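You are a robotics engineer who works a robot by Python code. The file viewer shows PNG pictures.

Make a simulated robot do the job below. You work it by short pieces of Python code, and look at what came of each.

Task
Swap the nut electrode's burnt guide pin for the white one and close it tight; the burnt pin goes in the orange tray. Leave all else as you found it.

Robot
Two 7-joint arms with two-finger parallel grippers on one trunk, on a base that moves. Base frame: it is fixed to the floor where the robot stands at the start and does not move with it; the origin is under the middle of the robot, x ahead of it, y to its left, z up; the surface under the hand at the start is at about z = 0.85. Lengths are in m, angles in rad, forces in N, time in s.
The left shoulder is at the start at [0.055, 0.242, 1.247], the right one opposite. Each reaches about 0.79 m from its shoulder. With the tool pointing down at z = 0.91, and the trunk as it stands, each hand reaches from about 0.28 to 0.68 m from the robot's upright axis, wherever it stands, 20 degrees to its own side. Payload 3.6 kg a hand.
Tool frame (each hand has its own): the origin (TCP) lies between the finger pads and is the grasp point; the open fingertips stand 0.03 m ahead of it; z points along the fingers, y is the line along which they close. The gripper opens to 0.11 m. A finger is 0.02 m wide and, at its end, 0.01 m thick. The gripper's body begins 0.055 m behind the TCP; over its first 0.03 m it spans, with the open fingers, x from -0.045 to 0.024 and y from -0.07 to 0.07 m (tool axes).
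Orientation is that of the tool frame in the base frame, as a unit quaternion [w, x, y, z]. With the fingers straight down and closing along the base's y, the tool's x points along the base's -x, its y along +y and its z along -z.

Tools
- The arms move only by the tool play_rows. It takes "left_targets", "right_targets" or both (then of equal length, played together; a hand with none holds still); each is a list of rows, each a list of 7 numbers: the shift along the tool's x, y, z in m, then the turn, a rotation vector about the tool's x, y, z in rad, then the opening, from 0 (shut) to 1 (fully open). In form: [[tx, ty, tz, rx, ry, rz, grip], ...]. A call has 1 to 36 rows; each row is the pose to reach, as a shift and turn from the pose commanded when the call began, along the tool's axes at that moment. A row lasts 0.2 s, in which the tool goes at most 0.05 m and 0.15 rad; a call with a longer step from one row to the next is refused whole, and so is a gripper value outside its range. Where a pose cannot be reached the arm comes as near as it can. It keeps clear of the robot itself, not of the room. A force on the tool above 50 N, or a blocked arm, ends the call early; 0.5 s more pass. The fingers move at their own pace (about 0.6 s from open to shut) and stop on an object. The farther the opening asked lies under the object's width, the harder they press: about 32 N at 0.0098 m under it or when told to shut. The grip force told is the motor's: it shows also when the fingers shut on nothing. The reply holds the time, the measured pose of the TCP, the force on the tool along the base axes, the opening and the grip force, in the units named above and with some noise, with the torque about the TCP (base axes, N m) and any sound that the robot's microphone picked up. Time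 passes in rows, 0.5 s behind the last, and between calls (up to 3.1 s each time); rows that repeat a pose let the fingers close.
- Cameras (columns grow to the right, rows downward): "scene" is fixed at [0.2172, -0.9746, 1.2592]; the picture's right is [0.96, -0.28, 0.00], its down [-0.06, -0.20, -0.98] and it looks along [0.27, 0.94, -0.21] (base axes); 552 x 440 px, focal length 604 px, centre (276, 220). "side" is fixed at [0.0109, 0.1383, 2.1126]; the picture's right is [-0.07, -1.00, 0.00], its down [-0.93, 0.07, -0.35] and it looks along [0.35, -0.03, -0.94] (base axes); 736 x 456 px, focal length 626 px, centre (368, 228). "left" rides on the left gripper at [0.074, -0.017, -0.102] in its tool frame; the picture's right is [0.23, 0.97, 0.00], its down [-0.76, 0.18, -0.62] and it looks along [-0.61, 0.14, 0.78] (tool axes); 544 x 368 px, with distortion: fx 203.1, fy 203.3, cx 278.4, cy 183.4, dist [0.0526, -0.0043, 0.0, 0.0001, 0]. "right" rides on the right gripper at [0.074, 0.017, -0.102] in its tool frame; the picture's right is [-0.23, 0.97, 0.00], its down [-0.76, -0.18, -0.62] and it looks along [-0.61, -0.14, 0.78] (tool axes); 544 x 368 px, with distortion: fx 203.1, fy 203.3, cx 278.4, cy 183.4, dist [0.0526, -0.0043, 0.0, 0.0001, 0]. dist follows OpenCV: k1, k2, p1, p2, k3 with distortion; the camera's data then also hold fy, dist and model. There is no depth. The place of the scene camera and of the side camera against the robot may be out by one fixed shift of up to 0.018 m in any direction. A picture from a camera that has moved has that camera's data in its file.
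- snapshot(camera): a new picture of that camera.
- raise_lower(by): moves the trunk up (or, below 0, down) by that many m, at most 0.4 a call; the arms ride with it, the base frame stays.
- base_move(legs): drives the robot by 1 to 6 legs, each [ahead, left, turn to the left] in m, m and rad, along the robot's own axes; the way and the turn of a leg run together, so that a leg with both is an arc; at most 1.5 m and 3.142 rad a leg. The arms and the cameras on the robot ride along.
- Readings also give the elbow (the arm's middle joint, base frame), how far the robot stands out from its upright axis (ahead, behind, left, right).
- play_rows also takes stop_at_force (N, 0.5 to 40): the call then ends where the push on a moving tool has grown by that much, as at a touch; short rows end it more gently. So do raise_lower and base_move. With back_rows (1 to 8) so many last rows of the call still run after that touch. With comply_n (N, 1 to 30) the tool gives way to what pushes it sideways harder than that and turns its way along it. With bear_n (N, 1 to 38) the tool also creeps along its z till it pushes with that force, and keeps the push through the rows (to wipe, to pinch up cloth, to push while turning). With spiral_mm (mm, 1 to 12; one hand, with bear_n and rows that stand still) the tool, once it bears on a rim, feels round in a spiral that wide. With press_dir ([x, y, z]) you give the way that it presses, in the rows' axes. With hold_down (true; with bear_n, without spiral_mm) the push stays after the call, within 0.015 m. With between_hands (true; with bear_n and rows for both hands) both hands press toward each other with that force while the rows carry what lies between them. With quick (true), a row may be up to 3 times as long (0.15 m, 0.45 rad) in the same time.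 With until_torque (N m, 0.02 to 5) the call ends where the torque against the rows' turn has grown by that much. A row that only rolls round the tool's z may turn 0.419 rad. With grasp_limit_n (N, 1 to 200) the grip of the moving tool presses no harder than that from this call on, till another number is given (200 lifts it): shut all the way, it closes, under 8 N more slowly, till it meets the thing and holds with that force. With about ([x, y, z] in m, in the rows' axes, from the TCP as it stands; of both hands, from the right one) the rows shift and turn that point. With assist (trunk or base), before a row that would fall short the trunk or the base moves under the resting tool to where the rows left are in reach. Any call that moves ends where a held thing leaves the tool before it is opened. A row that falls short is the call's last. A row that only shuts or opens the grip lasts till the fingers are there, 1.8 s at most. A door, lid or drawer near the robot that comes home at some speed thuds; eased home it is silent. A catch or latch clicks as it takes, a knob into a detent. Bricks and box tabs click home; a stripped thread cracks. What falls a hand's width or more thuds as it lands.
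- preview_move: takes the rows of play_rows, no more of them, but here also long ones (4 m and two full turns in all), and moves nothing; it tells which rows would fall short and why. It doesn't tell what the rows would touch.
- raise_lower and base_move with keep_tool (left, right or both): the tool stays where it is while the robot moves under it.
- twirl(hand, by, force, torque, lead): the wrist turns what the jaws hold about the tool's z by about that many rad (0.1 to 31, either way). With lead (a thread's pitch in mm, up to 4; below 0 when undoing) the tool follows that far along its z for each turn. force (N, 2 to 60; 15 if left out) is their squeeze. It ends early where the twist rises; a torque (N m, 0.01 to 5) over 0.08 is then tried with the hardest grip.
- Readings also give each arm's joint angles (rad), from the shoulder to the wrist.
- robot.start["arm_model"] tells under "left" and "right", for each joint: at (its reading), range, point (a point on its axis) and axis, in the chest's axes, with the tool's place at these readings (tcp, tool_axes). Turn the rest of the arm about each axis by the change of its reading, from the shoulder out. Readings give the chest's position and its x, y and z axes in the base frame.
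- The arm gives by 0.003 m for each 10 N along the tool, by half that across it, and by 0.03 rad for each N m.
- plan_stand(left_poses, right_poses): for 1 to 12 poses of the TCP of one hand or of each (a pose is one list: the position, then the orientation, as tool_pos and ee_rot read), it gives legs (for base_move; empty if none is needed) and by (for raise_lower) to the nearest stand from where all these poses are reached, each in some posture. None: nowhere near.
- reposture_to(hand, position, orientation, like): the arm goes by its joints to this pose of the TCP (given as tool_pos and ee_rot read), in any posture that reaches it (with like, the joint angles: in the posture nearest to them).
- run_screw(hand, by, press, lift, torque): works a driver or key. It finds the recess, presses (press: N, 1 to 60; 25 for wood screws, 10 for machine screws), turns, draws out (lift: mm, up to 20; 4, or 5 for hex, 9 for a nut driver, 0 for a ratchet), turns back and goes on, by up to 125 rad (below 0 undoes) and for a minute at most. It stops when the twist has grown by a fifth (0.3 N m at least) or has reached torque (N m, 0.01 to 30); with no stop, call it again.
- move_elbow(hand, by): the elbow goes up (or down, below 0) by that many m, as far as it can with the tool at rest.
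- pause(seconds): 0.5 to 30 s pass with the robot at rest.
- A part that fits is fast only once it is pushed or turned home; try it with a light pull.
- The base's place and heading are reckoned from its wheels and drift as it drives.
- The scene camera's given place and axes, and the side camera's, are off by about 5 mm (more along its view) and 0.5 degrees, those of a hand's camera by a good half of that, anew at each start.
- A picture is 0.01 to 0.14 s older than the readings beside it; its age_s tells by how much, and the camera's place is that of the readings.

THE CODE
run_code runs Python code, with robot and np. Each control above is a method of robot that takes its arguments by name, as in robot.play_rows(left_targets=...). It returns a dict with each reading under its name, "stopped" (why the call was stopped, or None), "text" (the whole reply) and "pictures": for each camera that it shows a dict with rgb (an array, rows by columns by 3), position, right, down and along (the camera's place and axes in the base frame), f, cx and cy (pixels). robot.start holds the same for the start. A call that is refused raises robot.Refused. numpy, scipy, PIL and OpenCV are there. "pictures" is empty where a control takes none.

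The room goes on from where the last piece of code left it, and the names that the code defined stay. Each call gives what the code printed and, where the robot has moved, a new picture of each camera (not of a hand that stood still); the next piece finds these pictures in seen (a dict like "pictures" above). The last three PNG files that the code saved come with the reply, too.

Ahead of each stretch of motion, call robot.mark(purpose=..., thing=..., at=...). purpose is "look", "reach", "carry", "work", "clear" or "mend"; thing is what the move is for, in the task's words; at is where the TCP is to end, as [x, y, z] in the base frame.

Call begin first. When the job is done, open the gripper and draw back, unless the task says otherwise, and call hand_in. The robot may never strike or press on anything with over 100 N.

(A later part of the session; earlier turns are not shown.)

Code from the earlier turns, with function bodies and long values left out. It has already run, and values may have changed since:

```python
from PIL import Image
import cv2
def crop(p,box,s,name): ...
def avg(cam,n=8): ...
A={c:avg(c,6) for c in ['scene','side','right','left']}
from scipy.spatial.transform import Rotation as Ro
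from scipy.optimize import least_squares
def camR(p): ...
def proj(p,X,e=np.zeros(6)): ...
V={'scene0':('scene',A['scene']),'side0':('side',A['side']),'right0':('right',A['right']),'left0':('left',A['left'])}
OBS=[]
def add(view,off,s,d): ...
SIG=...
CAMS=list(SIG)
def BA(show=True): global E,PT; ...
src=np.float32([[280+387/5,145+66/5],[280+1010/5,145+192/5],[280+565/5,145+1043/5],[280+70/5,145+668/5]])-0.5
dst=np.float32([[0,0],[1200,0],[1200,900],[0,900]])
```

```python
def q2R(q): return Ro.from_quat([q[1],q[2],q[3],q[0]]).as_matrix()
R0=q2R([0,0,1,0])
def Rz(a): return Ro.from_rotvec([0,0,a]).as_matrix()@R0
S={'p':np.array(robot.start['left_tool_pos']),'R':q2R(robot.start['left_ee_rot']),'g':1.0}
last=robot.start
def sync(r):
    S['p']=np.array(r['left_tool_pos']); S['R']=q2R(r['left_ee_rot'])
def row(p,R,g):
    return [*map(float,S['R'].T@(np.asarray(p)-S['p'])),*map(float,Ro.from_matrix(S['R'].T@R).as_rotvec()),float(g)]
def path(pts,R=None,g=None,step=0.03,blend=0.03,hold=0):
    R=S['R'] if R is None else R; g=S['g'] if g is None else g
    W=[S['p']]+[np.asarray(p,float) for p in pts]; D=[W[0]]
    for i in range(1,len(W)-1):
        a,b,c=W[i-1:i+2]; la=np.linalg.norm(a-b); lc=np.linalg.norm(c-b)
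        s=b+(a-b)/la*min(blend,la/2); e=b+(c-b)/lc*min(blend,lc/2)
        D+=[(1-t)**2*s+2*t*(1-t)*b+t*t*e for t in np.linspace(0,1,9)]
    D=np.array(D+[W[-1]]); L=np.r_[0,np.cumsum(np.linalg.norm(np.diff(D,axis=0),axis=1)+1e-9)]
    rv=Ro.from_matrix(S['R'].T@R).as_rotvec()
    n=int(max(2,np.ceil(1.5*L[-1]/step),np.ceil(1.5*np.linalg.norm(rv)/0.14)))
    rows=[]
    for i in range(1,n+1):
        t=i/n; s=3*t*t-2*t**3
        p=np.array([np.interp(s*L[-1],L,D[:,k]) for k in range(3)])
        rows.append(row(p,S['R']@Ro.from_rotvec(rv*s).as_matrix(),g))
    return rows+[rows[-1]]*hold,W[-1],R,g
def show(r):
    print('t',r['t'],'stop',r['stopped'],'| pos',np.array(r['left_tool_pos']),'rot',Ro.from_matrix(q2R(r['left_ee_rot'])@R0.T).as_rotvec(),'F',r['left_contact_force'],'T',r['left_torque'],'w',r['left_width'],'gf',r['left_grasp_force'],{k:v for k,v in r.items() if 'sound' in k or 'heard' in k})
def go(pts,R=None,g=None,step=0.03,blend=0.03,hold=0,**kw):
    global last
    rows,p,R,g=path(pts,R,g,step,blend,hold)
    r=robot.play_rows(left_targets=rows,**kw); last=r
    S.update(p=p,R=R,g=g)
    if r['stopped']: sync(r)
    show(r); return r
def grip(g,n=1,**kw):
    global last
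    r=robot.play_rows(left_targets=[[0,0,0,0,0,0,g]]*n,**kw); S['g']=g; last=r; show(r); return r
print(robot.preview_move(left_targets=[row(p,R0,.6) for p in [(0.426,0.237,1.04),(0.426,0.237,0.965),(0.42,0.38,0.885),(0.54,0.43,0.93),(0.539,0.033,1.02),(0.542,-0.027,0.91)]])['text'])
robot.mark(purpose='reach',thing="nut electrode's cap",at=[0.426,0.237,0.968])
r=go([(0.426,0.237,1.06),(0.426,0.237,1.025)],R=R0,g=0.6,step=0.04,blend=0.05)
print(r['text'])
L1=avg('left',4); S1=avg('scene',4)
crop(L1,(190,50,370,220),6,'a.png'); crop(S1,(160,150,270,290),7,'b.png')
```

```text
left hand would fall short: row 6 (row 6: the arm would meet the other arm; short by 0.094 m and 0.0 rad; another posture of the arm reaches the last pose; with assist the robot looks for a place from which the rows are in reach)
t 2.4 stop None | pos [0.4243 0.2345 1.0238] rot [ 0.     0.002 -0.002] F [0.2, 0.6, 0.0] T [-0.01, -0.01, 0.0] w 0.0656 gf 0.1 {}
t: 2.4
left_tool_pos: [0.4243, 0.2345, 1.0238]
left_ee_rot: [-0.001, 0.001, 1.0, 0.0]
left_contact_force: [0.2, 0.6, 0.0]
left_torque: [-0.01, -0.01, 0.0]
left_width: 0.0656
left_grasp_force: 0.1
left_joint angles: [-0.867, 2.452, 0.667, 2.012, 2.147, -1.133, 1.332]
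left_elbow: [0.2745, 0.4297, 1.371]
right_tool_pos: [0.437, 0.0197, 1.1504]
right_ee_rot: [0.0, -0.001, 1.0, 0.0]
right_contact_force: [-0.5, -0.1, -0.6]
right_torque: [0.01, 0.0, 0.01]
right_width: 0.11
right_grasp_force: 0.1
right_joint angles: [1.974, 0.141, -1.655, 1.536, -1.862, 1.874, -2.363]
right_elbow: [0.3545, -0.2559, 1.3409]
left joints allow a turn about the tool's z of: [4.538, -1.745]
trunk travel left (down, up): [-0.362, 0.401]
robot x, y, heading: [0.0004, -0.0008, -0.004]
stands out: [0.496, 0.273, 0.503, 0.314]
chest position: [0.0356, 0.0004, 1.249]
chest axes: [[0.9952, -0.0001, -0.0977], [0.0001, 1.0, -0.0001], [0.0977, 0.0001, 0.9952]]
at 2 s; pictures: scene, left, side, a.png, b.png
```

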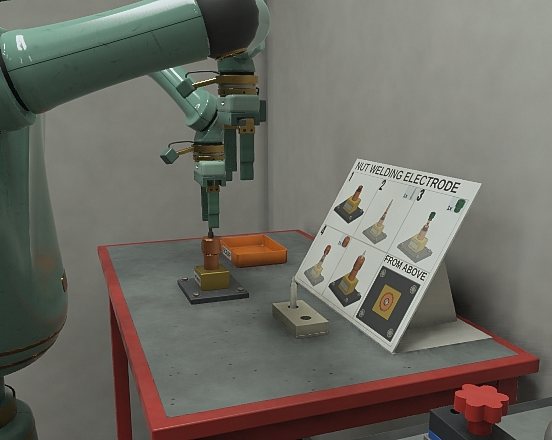

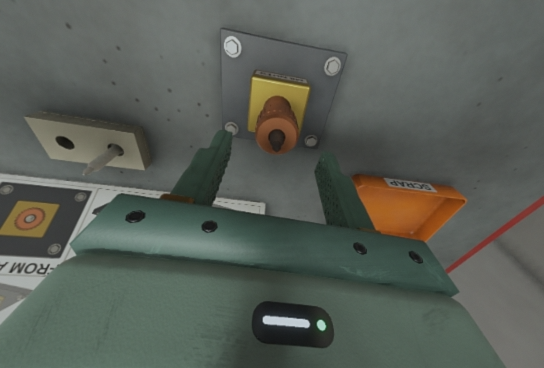

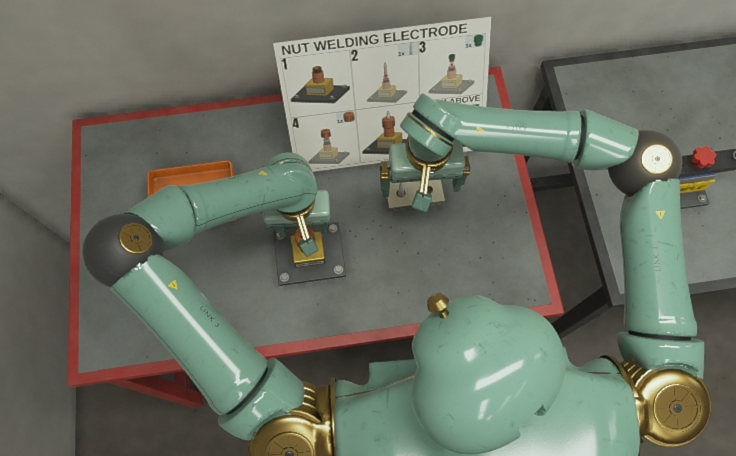

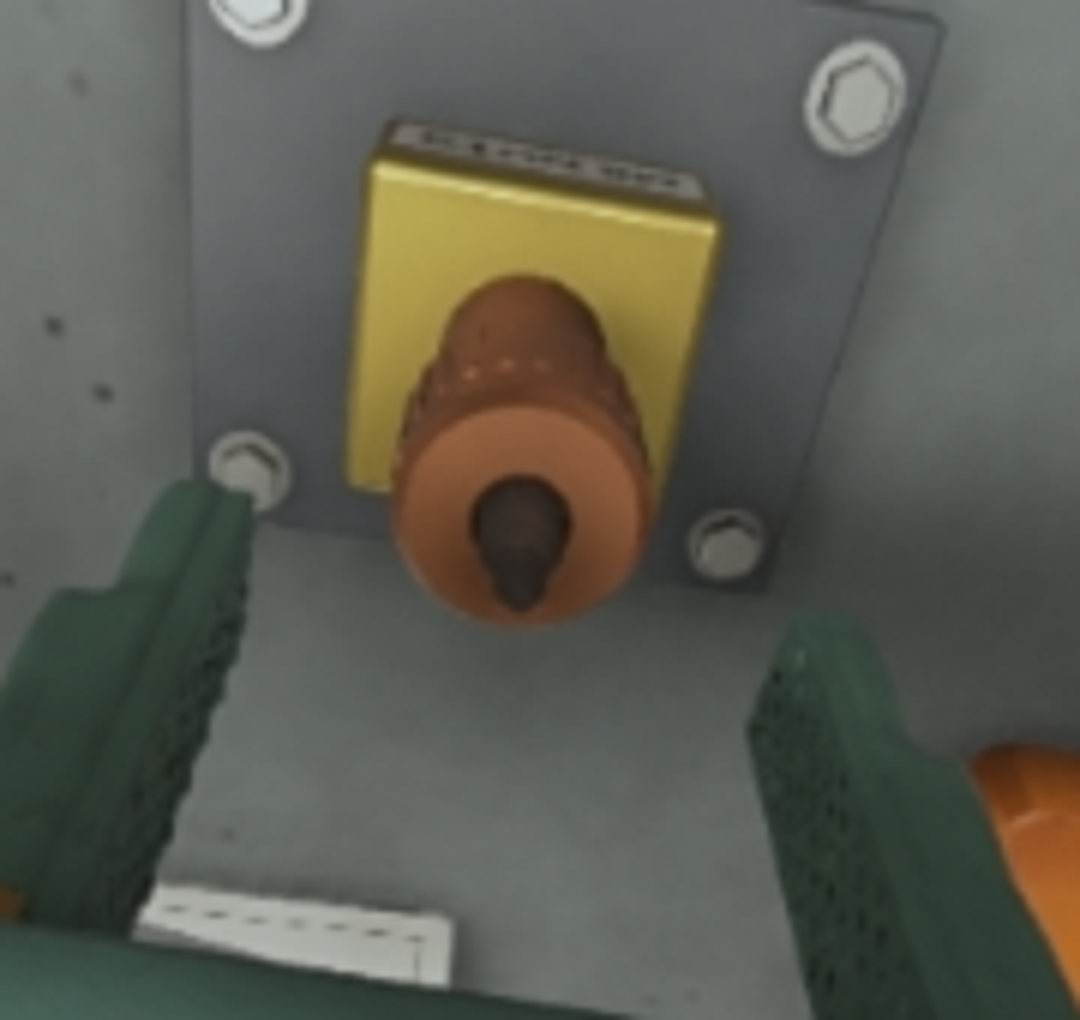

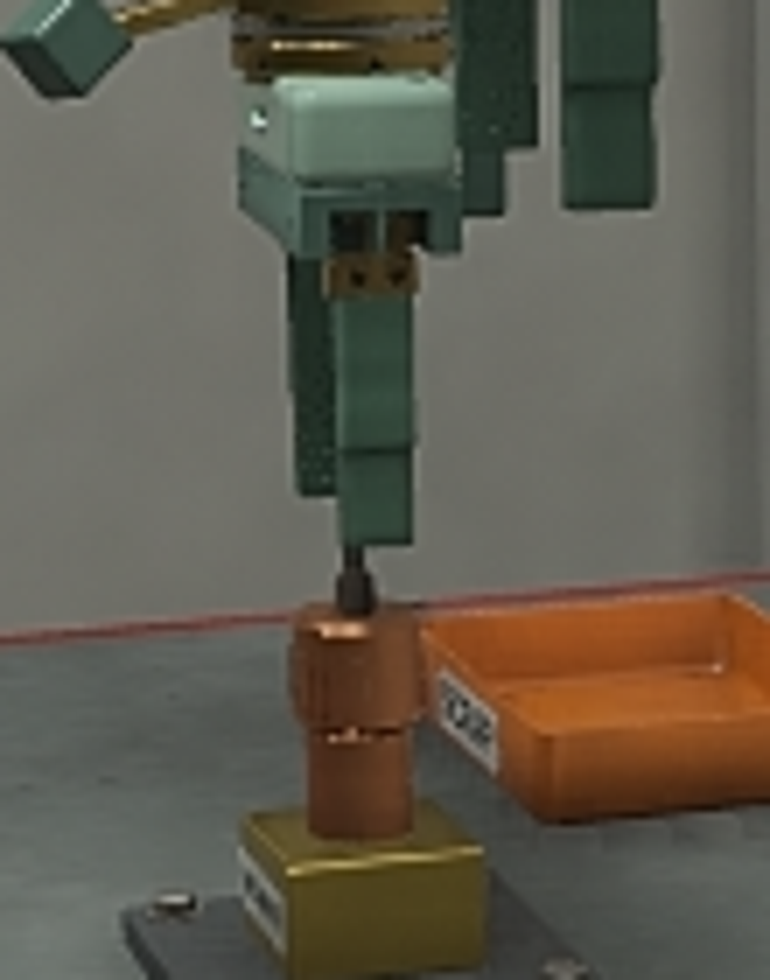

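```python
def mount(r,h='left'):
    p=r['pictures'][h]; Rt=q2R(r[h+'_ee_rot']); return Rt.T@(p['position']-np.array(r[h+'_tool_pos'])), Rt.T@camR(p)
print(mount(robot.start)); print(mount(r))
for i in range(4):
    s=robot.snapshot(camera='left'); print(s['pictures']['left']['position'],s['pictures']['left']['along'],list(s.keys()))
print(r['pictures']['left']['position'])
V['left1']=('left',L1); V['scene1']=('scene',S1)
add('left1',(190,50),6,dict(captop=(521,522),btip=(520,606),bNL=(857,101),bFL=(726,548),bFR=(247,477),gNR=(374,165),gNL=(716,226),gFR=(349,485)))
crop(L1,(15,100,165,185),8,'a.png')
def over(p,e,pts,box,s,name,r=2):
    im=np.array(Image.fromarray(p['rgb']).crop(box).resize(((box[2]-box[0])*s,(box[3]-box[1])*s),Image.BICUBIC))
    for X in pts:
        u=(proj(p,X,e)-np.array(box[:2]))*s; cv2.circle(im,(int(u[0]),int(u[1])),r,(0,255,255),-1)
    Image.fromarray(im).save(name)
def tips(r,h='left'):
    Rt=q2R(r[h+'_ee_rot']); w=r[h+'_width']/2
    return [np.array(r[h+'_tool_pos'])+Rt@np.array([a,b*w,z]) for a in(-.01,.01) for b in(-1,1) for z in (0.03,0.02,0.01,0)]
over(L1,E['left'],tips(r),(190,100,370,220),6,'b.png')
over(S1,E['scene'],tips(r)+tips(r,'right'),(185,150,270,250),10,'c.png')
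```

```text
(array([ 0.0742, -0.015 , -0.1037]), array([[ 0.2261, -0.7615, -0.6074],
       [ 0.9741,  0.1764,  0.1414],
       [-0.0005, -0.6237,  0.7816]]))
Traceback (most recent call last):
  File "code7", line 4, in <module>
    print(mount(robot.start)); print(mount(r))
                                     ~~~~~^^^
  File "code7", line 3, in mount
    p=r['pictures'][h]; Rt=q2R(r[h+'_ee_rot']); return Rt.T@(p['position']-np.array(r[h+'_tool_pos'])), Rt.T@camR(p)
      ~~~~~~~~~~~~~^^^
KeyError: 'left'
at 2 s; pictures: none, as the robot has not moved
```

```python
print(r['pictures'].keys(), mount(robot.start,'right'))
for i in range(4):
    s=robot.snapshot(camera='left'); print(s['pictures']['left']['position'],s['pictures']['left']['along'],list(s.keys()))
print(L1['position'],A['left']['position'],A['right']['position'])
V['left1']=('left',L1); V['scene1']=('scene',S1)
add('left1',(190,50),6,dict(captop=(521,522),btip=(520,606),bNL=(857,101),bFL=(726,548),bFR=(247,477),gNR=(374,165),gNL=(716,226),gFR=(349,485)))
crop(L1,(15,100,165,185),8,'a.png')
def over(p,e,pts,box,s,name,r=2):
    im=np.array(Image.fromarray(p['rgb']).crop(box).resize(((box[2]-box[0])*s,(box[3]-box[1])*s),Image.BICUBIC))
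    for X in pts:
        u=(proj(p,X,e)-np.array(box[:2]))*s; cv2.circle(im,(int(u[0]),int(u[1])),r,(0,255,255),-1)
    Image.fromarray(im).save(name)
def tips(r,h='left'):
    Rt=q2R(r[h+'_ee_rot']); w=r[h+'_width']/2
    return [np.array(r[h+'_tool_pos'])+Rt@np.array([a,b*w,z]) for a in(-.01,.01) for b in(-1,1) for z in (0.03,0.02,0.01,0)]
over(L1,E['left'],tips(r),(190,100,370,220),6,'b.png')
over(S1,E['scene'],tips(r)+tips(r,'right'),(185,150,270,250),10,'c.png')
```

```text
dict_keys([]) (array([ 0.0735,  0.0192, -0.1026]), array([[-0.2291, -0.7621, -0.6056],
       [ 0.9733, -0.1789, -0.1431],
       [ 0.0007, -0.6222,  0.7828]]))
[0.3504 0.2179 1.1267] [ 0.6059  0.1408 -0.783 ] ['stopped', 'text', 'taken', 'pictures']
[0.3504 0.2179 1.1267] [ 0.6059  0.1408 -0.783 ] ['stopped', 'text', 'taken', 'pictures']
[0.3504 0.2179 1.1267] [ 0.6059  0.1408 -0.783 ] ['stopped', 'text', 'taken', 'pictures']
[0.3504 0.2179 1.1267] [ 0.6059  0.1408 -0.783 ] ['stopped', 'text', 'taken', 'pictures']
[0.3504 0.2179 1.1267] [0.2234 0.353  1.2131] [0.3638 0.0389 1.253 ]
at 2 s; pictures: a.png, b.png, c.png
```

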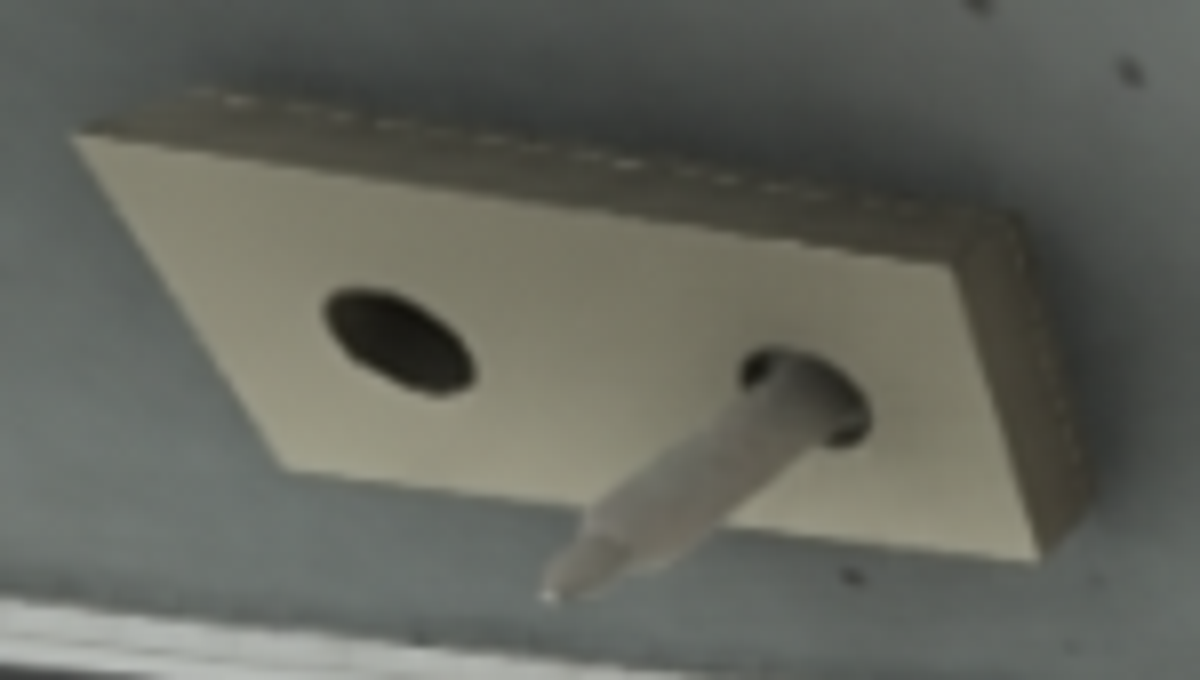

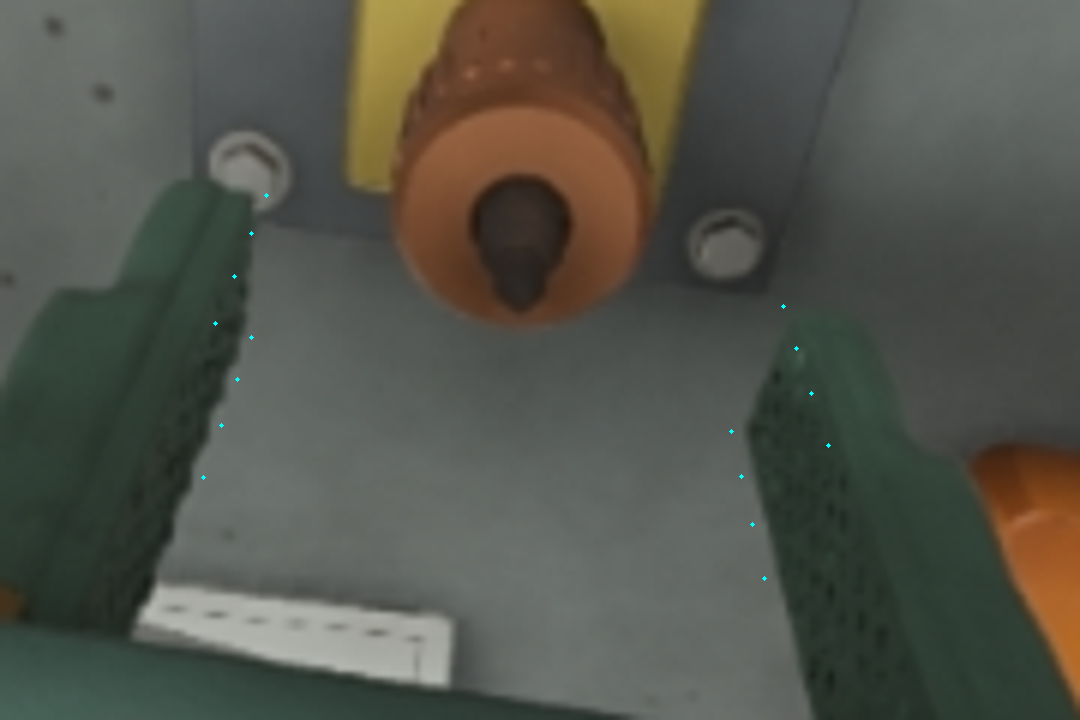

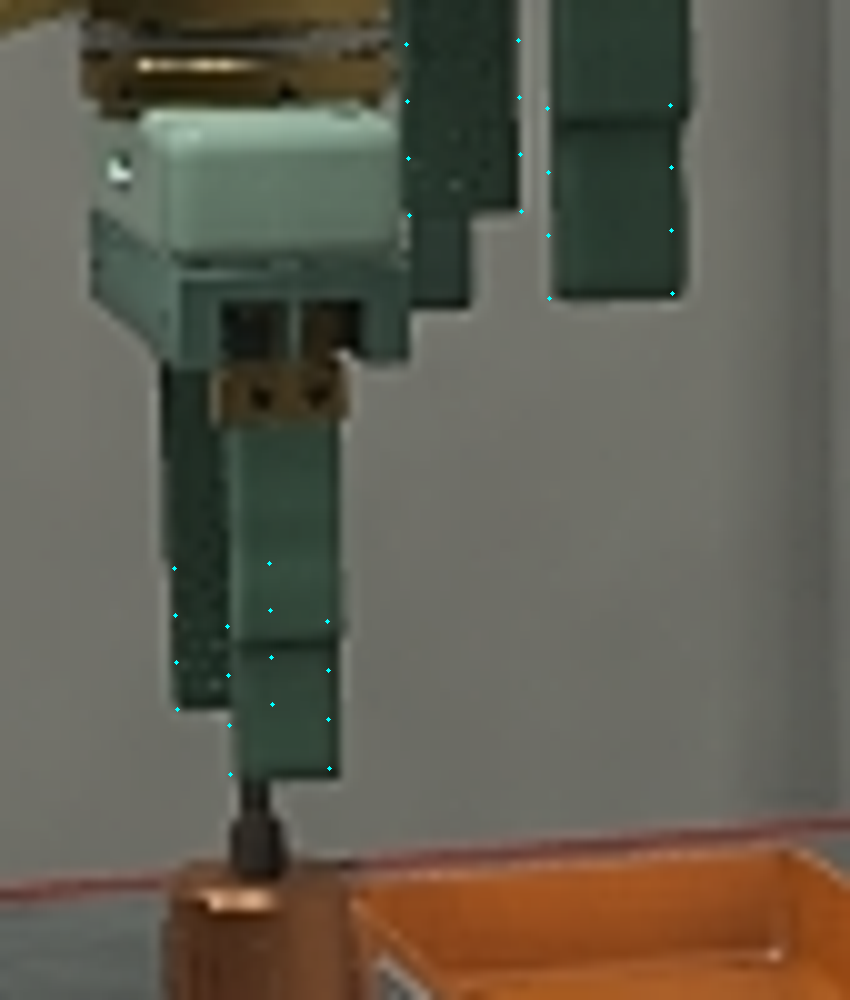

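```python
add('left1',(15,100),8,dict(h1=(805,397),h2=(399,341),kNR=(70,134),kNL=(951,264),kFL=(1040,561),kFR=(286,468),wtip=(546,599)))
FIX=[]
tp=np.array(r['left_tool_pos'])
FIX.append(('left1',tp+[0,0,-.03],np.array([190+508.7/6,100+319.5/6])+ (proj(L1,tp+[0,0,-.03],E['left'])-np.mean([proj(L1,t,E['left']) for t in tips(r)[::4]],0))))
FIX.append(('scene1',tp+[-.01,.0345,-.03],np.array([185+17.6,150+70.9])))
tr=np.array([0.4372,0.0198,1.1504])
FIX.append(('scene1',tr+[.01,.0565,-.03],np.array([185+51.9,150+21.0])))
FIX.append(('scene1',tr+[-.01,-.0565,-.03],np.array([185+55.2,150+29.8])))
def BA(show=True):
    global E,PT
    names=sorted({o[1] for o in OBS})
    def res(x):
        e={c:x[6*i:6*i+6] for i,c in enumerate(CAMS)}; pts={n:x[24+3*i:27+3*i] for i,n in enumerate(names)}
        r=[(proj(V[v][1],pts[k],e[V[v][0]])-uv)/0.4 for v,k,uv in OBS]
        r+=[(proj(V[v][1],X,e[V[v][0]])-uv)/0.4 for v,X,uv in FIX]
        r+=[e[c]/np.array(SIG[c]) for c in CAMS]
        return np.concatenate(r)
    x0=np.r_[np.zeros(24),np.concatenate([PT.get(n,[.48,.12,.88]) for n in names])]
    s=least_squares(res,x0,loss='soft_l1',x_scale=0.01); x=s.x
    E={c:x[6*i:6*i+6] for i,c in enumerate(CAMS)}; PT={n:x[24+3*i:27+3*i] for i,n in enumerate(names)}
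    if show:
        for c in CAMS: print(c,E[c])
        for n in names: print(n,PT[n],[ (v,round(float(np.linalg.norm(proj(V[v][1],PT[k],E[V[v][0]])-uv)),1)) for v,k,uv in OBS if k==n])
BA()
print(np.mean([PT[k] for k in ['bNL','bNR','bFL','bFR']],0),np.mean([PT[k] for k in ['pNL','pNR','pFL','pFR']],0))
c=PT['captop']
def circ(c,z,rad,n=24): return [np.array([c[0]+rad*np.cos(a),c[1]+rad*np.sin(a),z]) for a in np.linspace(0,2*np.pi,n,endpoint=False)]
over(S1,E['scene'],circ(c,c[2],.018)+circ(c,.932,.019)+circ(c,.897,.0155),(185,215,240,285),14,'a.png')
over(L1,E['left'],circ(c,c[2],.018)+circ(c,.932,.019)+circ(c,.897,.0155),(235,65,325,165),10,'b.png')
```

```text
scene [-0.0033  0.0035  0.0064  0.0056  0.0015  0.0064]
side [-0.0107  0.0052 -0.0025 -0.0004  0.0065  0.0091]
right [-0.0042  0.0017  0.0039  0.0001 -0.0056  0.0003]
left [ 0.0028 -0.     -0.0049  0.0048 -0.0097  0.0042]
bFL [0.4661 0.2927 0.8656] [('side0', 0.4), ('left0', 0.1), ('left1', 0.2)]
bFR [0.4731 0.1804 0.8665] [('scene0', 0.3), ('side0', 0.3), ('right0', 0.4), ('left1', 0.1)]
bNL [0.374  0.2877 0.8651] [('scene0', 0.2), ('side0', 0.1), ('left0', 0.3), ('left1', 0.2)]
bNR [0.3807 0.1754 0.8662] [('scene0', 0.3), ('side0', 0.2), ('left0', 0.3)]
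btip [0.4234 0.2348 0.9904] [('scene0', 0.6), ('right0', 0.4), ('left1', 0.2)]
captop [0.4241 0.2349 0.9651] [('scene0', 0.3), ('side0', 0.1), ('right0', 0.2), ('left1', 0.3)]
gFR [0.4551 0.2051 0.8974] [('scene0', 0.2), ('side0', 0.4), ('right0', 0.2), ('left1', 0.2)]
gNL [0.3936 0.2627 0.8965] [('scene0', 0.4), ('side0', 0.4), ('left1', 0.1)]
gNR [0.3973 0.2024 0.8975] [('scene0', 0.2), ('side0', 0.4), ('right0', 0.4), ('left1', 0.1)]
h1 [0.5366 0.0287 0.8738] [('scene0', 0.2), ('side0', 0.3), ('right0', 0.2), ('left0', 0.1), ('left1', 0.2)]
h2 [ 0.5399 -0.0316  0.8739] [('scene0', 0.1), ('right0', 0.2), ('left0', 0.2), ('left1', 0.1)]
kFL [0.5649 0.0605 0.8729] [('scene0', 0.0), ('right0', 0.0), ('left1', 0.0)]
kFR [ 0.572  -0.06    0.8738] [('scene0', 0.1), ('right0', 0.2), ('left0', 0.6), ('left1', 0.2)]
kNL [0.5047 0.0576 0.8736] [('scene0', 0.1), ('side0', 0.3), ('right0', 0.0), ('left0', 0.2), ('left1', 0.3)]
kNR [ 0.5124 -0.0633  0.8736] [('scene0', 0.1), ('side0', 0.5), ('right0', 0.2), ('left0', 1.0), ('left1', 0.2)]
pFL [0.4788 0.3071 0.8597] [('side0', 0.1), ('left0', 0.1)]
pFR [0.4872 0.1681 0.8595] [('scene0', 0.1), ('side0', 0.3), ('right0', 0.3)]
pNL [0.3597 0.3004 0.8595] [('scene0', 0.2), ('side0', 0.3), ('left0', 0.4)]
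pNR [0.3691 0.1614 0.8582] [('scene0', 0.2), ('side0', 0.2), ('left0', 0.3)]
wtip [0.5375 0.0285 0.9321] [('scene0', 0.2), ('right0', 0.2), ('left0', 0.3), ('left1', 0.1)]
[0.4235 0.2341 0.8659] [0.4237 0.2343 0.8592]
at 2 s; pictures: a.png, b.png
```

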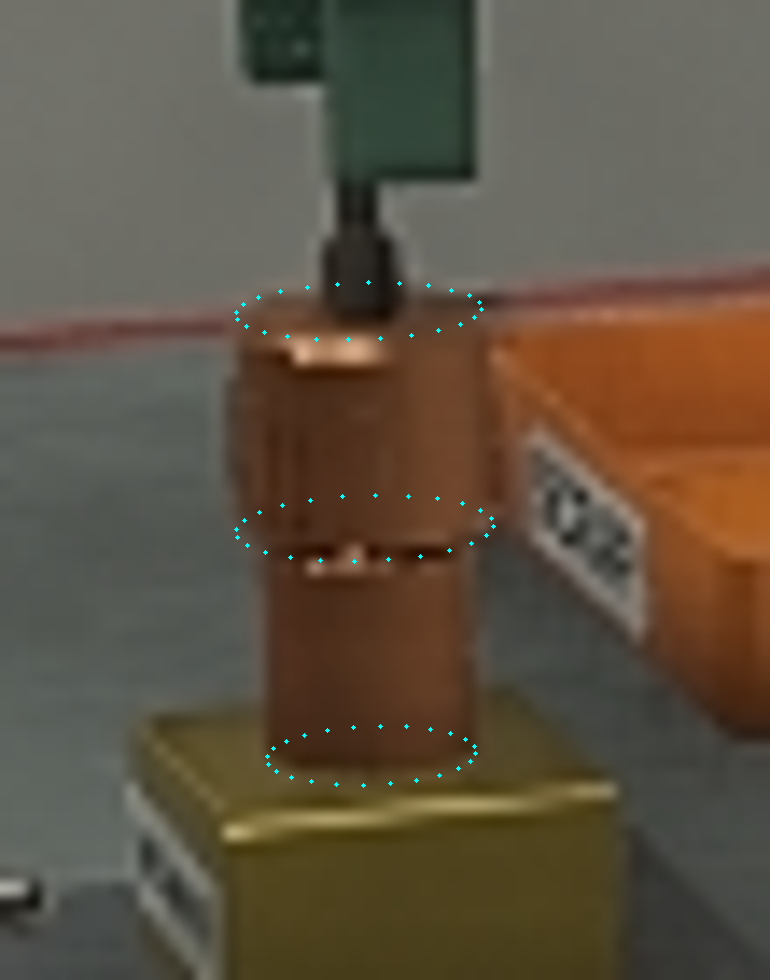

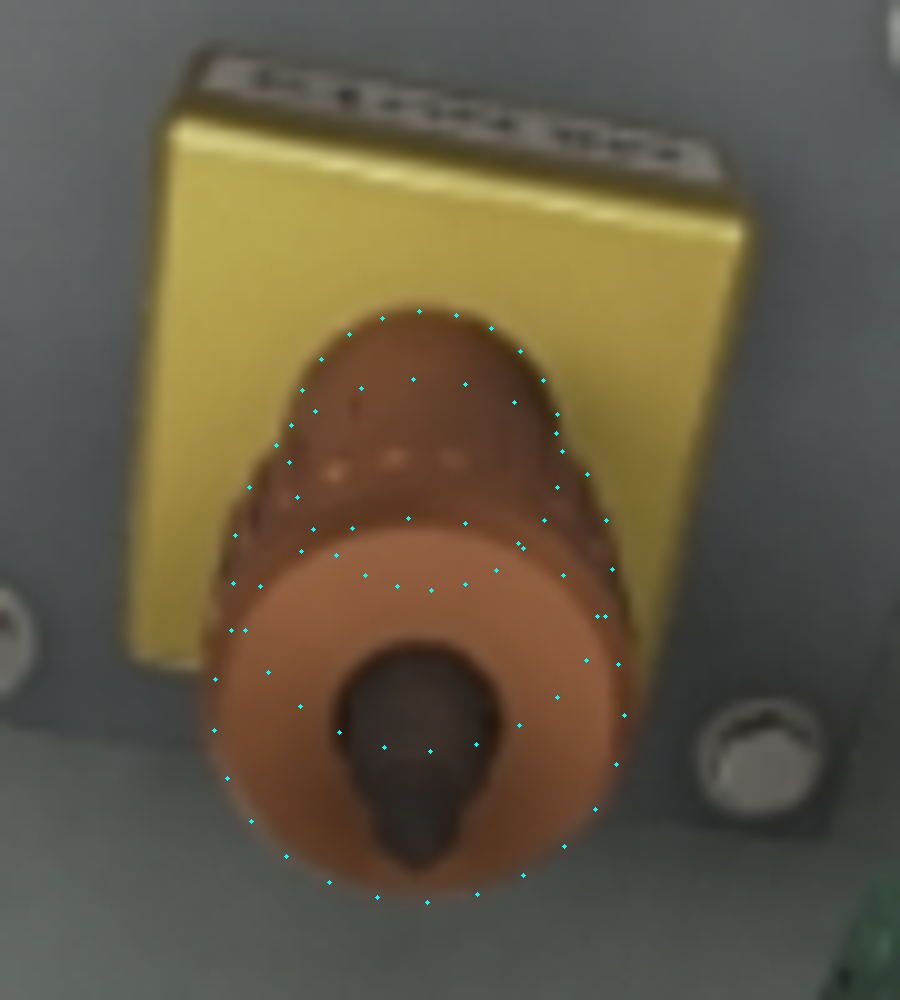

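```python
S['p']=np.array([0.4243,0.2346,1.0242])
r=go([(0.4241,0.2347,0.9665)],step=0.025)
r=grip(0.0,n=3)
print(r['text'])
```

```text
t 3.8 stop None | pos [0.4244 0.2373 0.9681] rot [0.    0.002 0.   ] F [0.3, 0.4, 0.3] T [0.0, 0.0, 0.02] w 0.0656 gf 0.0 {}
t 4.8 stop None | pos [0.4256 0.2348 0.9674] rot [-0.002  0.002  0.   ] F [0.4, -3.0, 0.2] T [-0.25, -0.16, -0.07] w 0.0376 gf 31.8 {}
t: 4.8
left_tool_pos: [0.4256, 0.2348, 0.9674]
left_ee_rot: [-0.001, 0.0, 1.0, -0.001]
left_contact_force: [0.4, -3.0, 0.2]
left_mean force: [-0.04, -2.39, -0.13]
left_torque: [-0.25, -0.16, -0.07]
left_width: 0.0376
left_grasp_force: 31.8
left_joint angles: [-1.014, 2.477, 0.649, 1.972, 1.984, -1.021, 1.358]
left_elbow: [0.2959, 0.4202, 1.3371]
right_tool_pos: [0.4373, 0.0211, 1.1503]
right_ee_rot: [0.0, -0.001, 1.0, 0.0]
right_contact_force: [0.4, -0.5, -0.2]
right_mean force: [-0.14, 0.15, -0.12]
right_torque: [0.01, -0.01, 0.01]
right_width: 0.11
right_grasp_force: 0.1
right_joint angles: [1.977, 0.141, -1.653, 1.536, -1.862, 1.876, -2.363]
right_elbow: [0.3557, -0.2579, 1.3391]
left joints allow a turn about the tool's z of: [4.363, -1.571]
trunk travel left (down, up): [-0.362, 0.401]
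robot x, y, heading: [0.0004, -0.0009, -0.004]
stands out: [0.497, 0.273, 0.497, 0.315]
chest position: [0.0372, -0.0003, 1.248]
chest axes: [[0.9951, -0.0001, -0.0986], [0.0002, 1.0, 0.0003], [0.0986, -0.0003, 0.9951]]
at 5 s; pictures: scene, left, side
```

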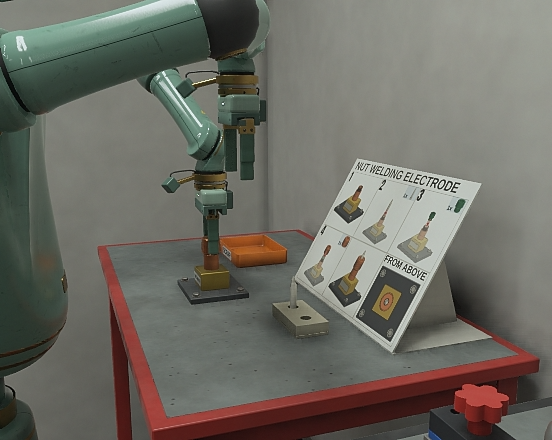

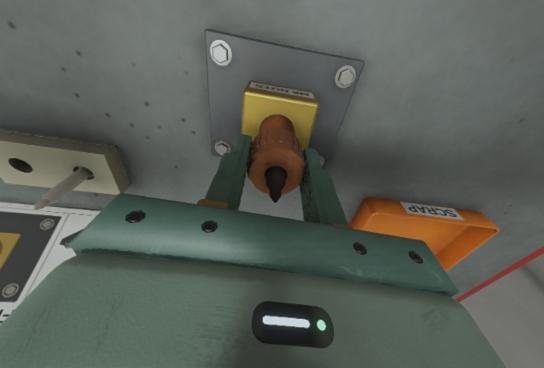

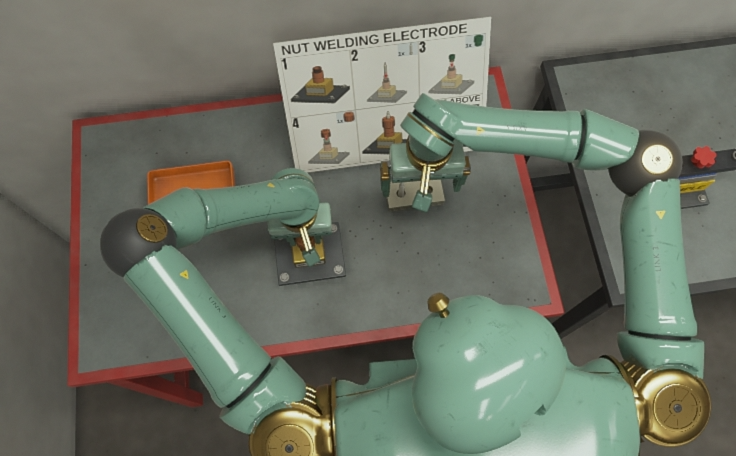

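```python
L2=avg('left',3); S2=avg('scene',4)
robot.mark(purpose='work',thing="nut electrode's cap",at=[0.424,0.235,0.974])
r=robot.twirl(hand='left',by=-12.5,force=30,torque=2.0,lead=-2.0); last=r
print(r['text'])
L3=avg('left',3); S3=avg('scene',4)
crop(L2,(210,90,345,225),7,'a.png'); crop(L3,(210,90,345,225),7,'b.png'); crop(S3,(175,195,250,290),10,'c.png')
```

```text
t: 35.4
left_tool_pos: [0.423, 0.2352, 0.9711]
left_ee_rot: [0.001, 0.027, 1.0, -0.002]
left_contact_force: [0.1, -0.3, -0.1]
left_mean force: [0.35, -0.24, -0.67]
left_torque: [0.03, 0.0, 0.03]
left_width: 0.0576
left_grasp_force: 0.2
left_joint angles: [-0.937, 2.539, 0.553, 1.991, 2.019, -0.92, 1.264]
left_elbow: [0.296, 0.4073, 1.3584]
right_tool_pos: [0.4371, 0.0216, 1.1503]
right_ee_rot: [0.0, -0.001, 1.0, 0.0]
right_contact_force: [0.3, -0.1, -0.3]
right_mean force: [-0.01, 0.02, -0.09]
right_torque: [-0.02, -0.03, 0.0]
right_width: 0.11
right_grasp_force: 0.0
right_joint angles: [1.979, 0.141, -1.653, 1.536, -1.861, 1.878, -2.363]
right_elbow: [0.3557, -0.2579, 1.3391]
trunk travel left (down, up): [-0.361, 0.402]
robot x, y, heading: [0.0004, -0.0008, -0.004]
stands out: [0.496, 0.273, 0.482, 0.314]
chest position: [0.035, -0.0006, 1.247]
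chest axes: [[0.9951, 0.0, -0.0992], [0.0, 1.0, -0.0001], [0.0992, 0.0001, 0.9951]]
fingers rolled: -12.497
strokes: 5
at 35 s; pictures: scene, left, side, a.png, b.png, c.png
```

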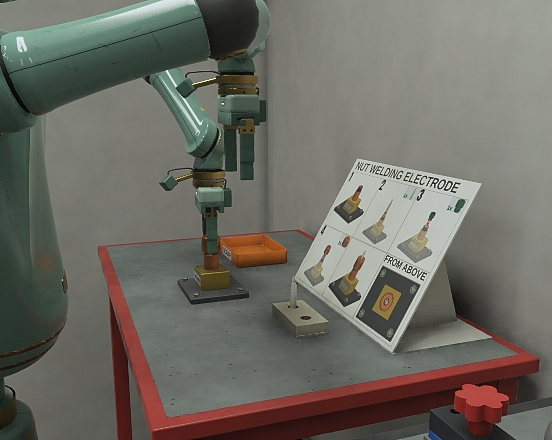

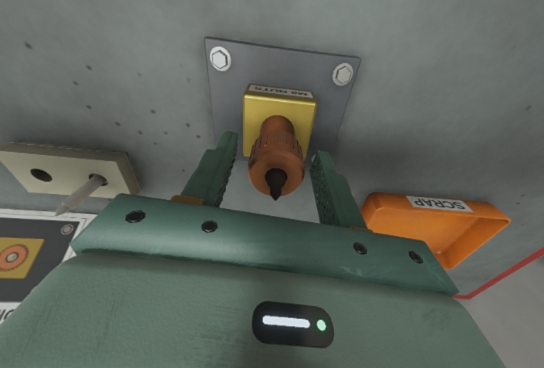

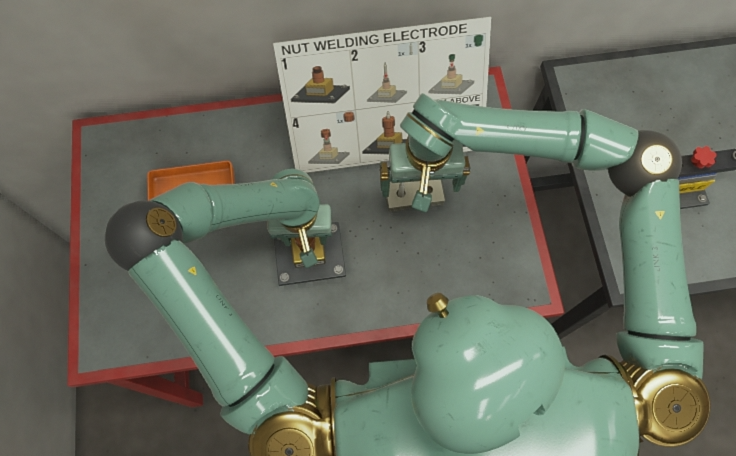

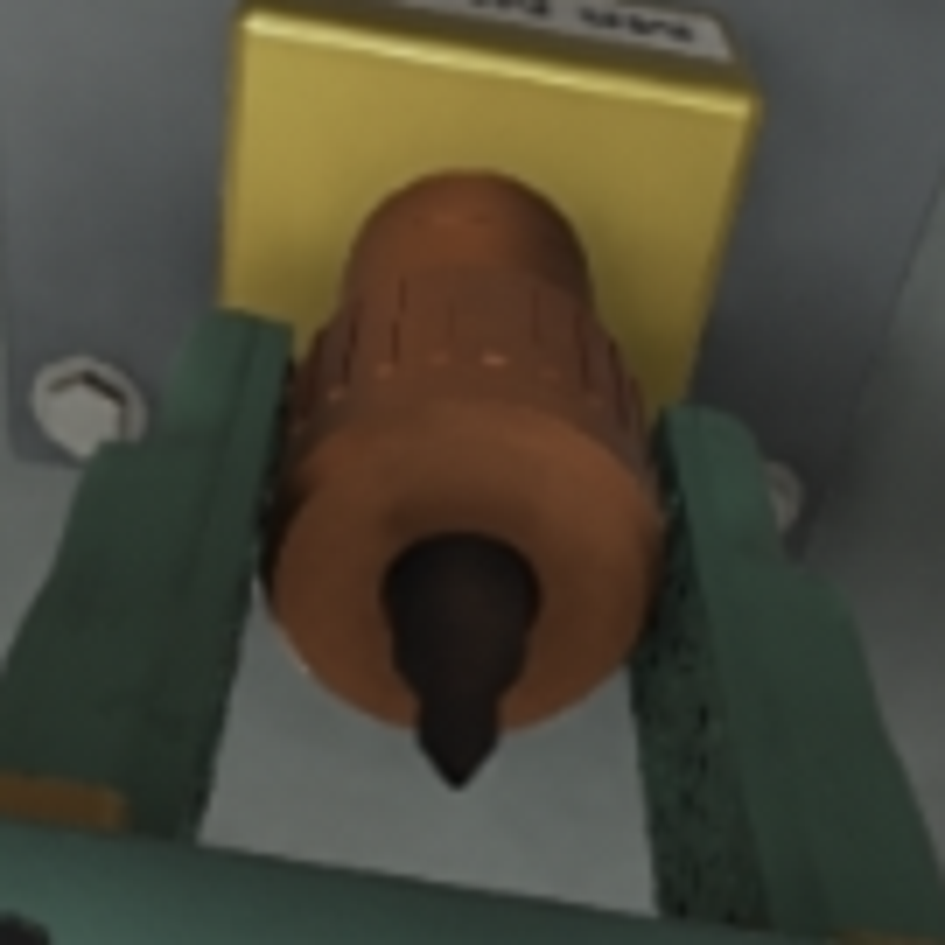

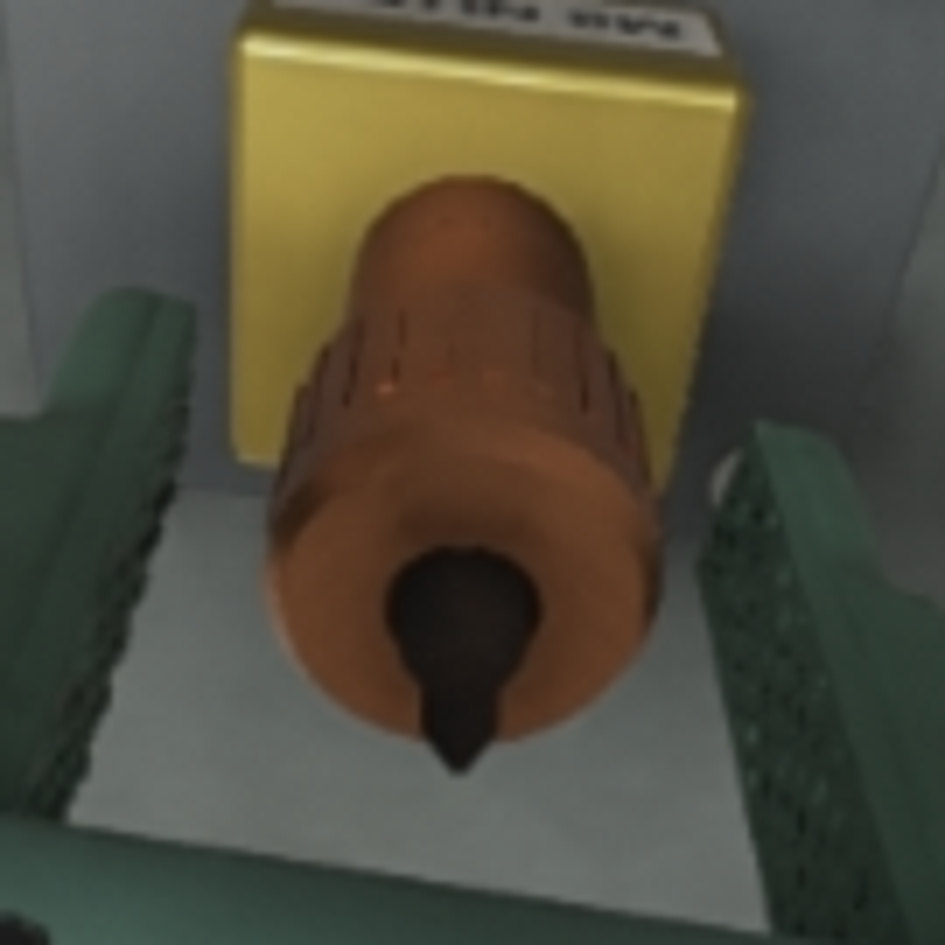

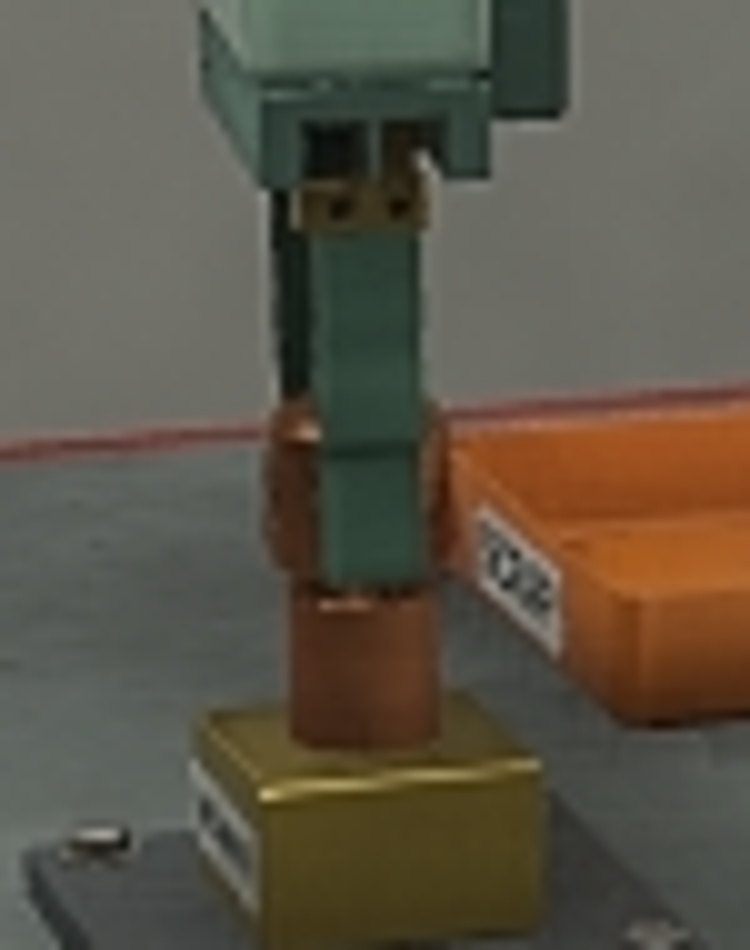

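```python
robot.mark(purpose='work',thing="nut electrode's cap",at=[0.424,0.235,0.98])
r=robot.twirl(hand='left',by=-25,force=20,torque=2.0,lead=-2.0); last=r
print(r['text'])
L4=avg('left',3); S4=avg('scene',4)
crop(L4,(210,90,345,225),7,'b.png'); crop(S4,(175,195,250,290),10,'c.png')
```

```text
t: 53.3
left_tool_pos: [0.4256, 0.2361, 0.9773]
left_ee_rot: [0.003, -0.625, 0.78, 0.0]
left_contact_force: [-0.2, -0.8, -2.4]
left_torque: [-0.03, -0.03, 0.0]
left_width: 0.0376
left_grasp_force: 19.5
left_joint angles: [-0.937, 2.522, 0.578, 1.99, 2.026, -0.962, 2.677]
left_elbow: [0.2932, 0.4115, 1.3591]
right_tool_pos: [0.438, 0.0201, 1.1505]
right_ee_rot: [0.0, -0.001, 1.0, 0.0]
right_contact_force: [-0.5, 1.5, -0.7]
right_torque: [-0.03, -0.02, -0.01]
right_width: 0.11
right_grasp_force: 0.0
right_joint angles: [1.979, 0.141, -1.653, 1.536, -1.861, 1.878, -2.363]
right_elbow: [0.3557, -0.2579, 1.3391]
trunk travel left (down, up): [-0.361, 0.402]
robot x, y, heading: [0.0004, -0.0008, -0.004]
stands out: [0.497, 0.273, 0.486, 0.314]
chest position: [0.0352, -0.0006, 1.247]
chest axes: [[0.9951, 0.0, -0.0992], [0.0, 1.0, -0.0002], [0.0992, 0.0002, 0.9951]]
fingers rolled: -7.679
strokes: 3
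stopped: it has come off its thread and is still held
at 53 s; pictures: scene, left, side, b.png, c.png
```

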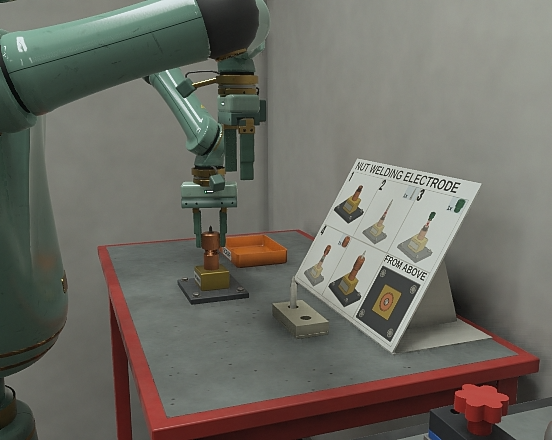

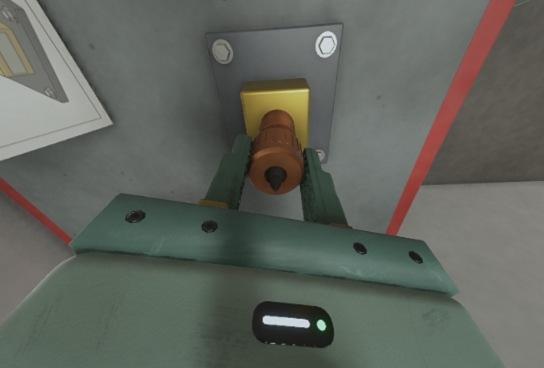

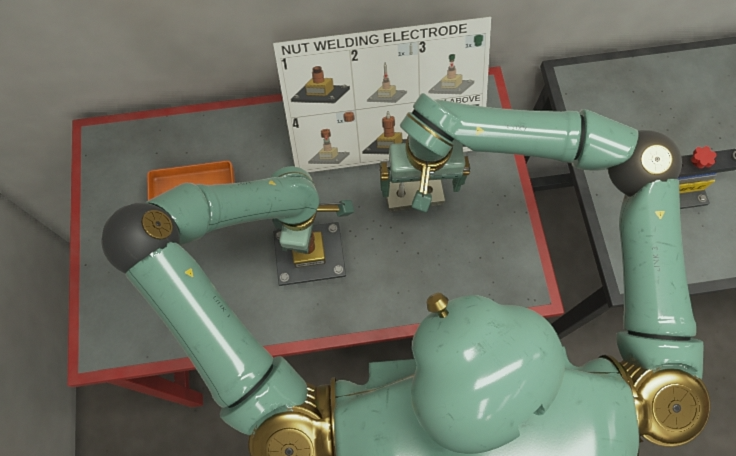

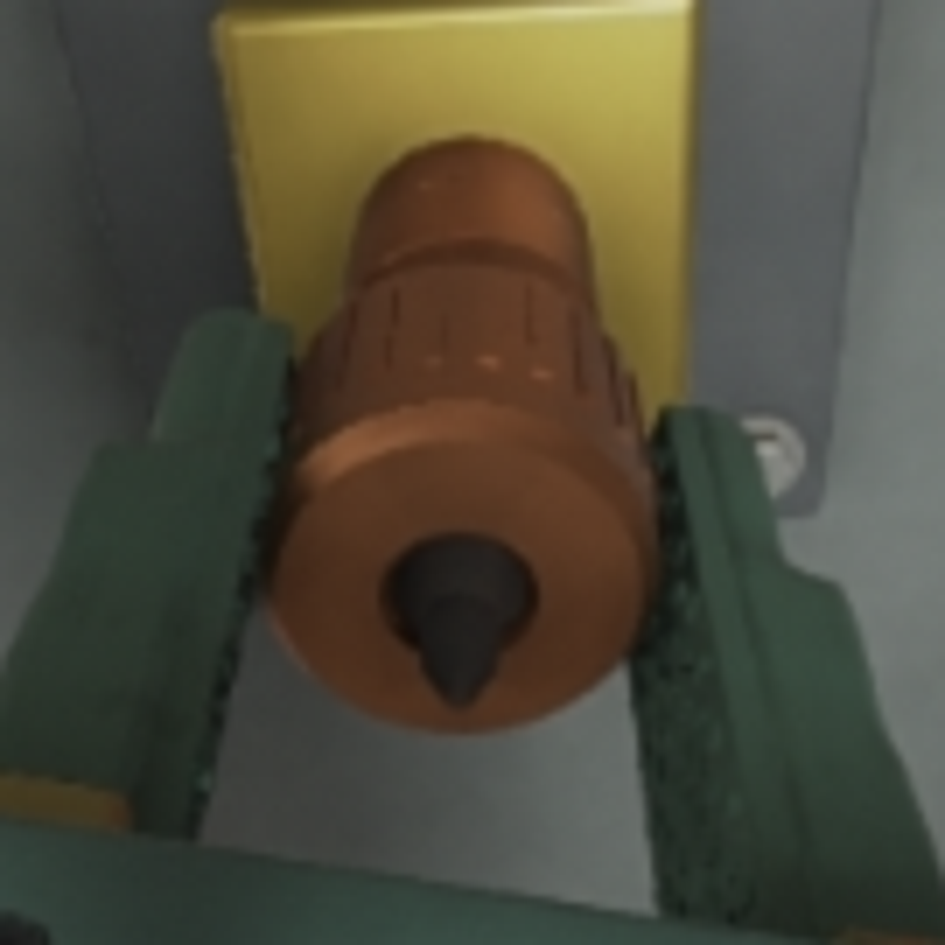

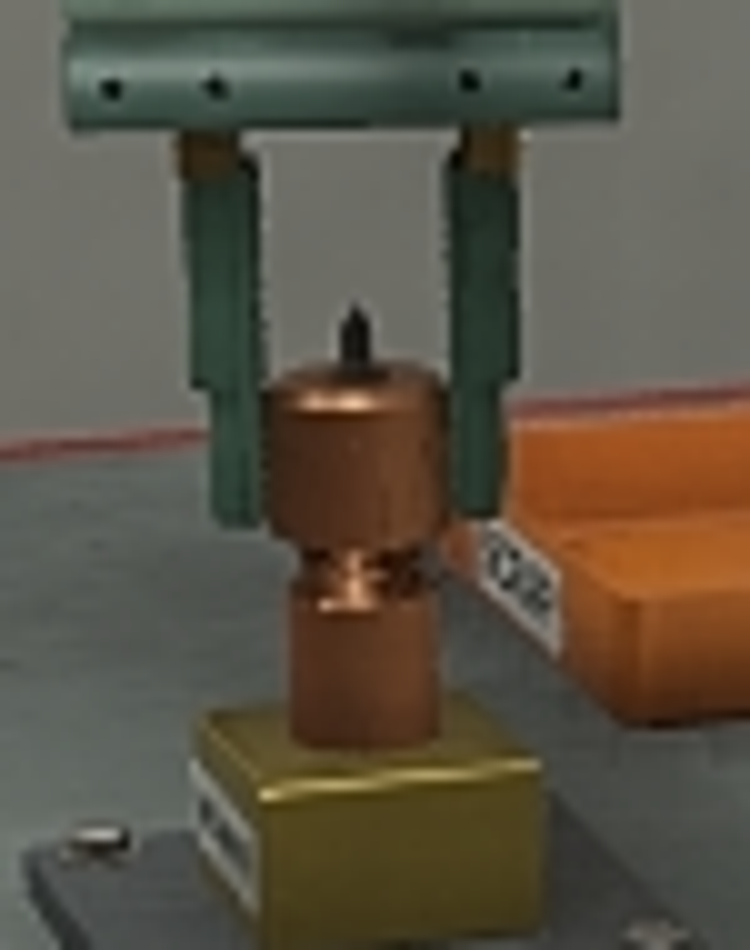

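```python
sync(r); S['g']=0.0
CAPOFF=dict(p=S['p'].copy(),R=S['R'].copy())
robot.mark(purpose='carry',thing="nut electrode's cap",at=[0.40,0.39,0.884])
r=go([S['p']+[0,0,0.06]],step=0.012,stop_at_force=8)
L5=avg('left',3); S5=avg('scene',4)
crop(S5,(175,190,250,290),10,'c.png')
```

```text
t 56.3 stop None | pos [0.425  0.2365 1.0378] rot [ 0.     -0.0065  1.351 ] F [0.5, -0.1, -1.5] T [0.0, 0.01, 0.0] w 0.0375 gf 32.1 {}
at 56 s; pictures: scene, left, side, c.png
```

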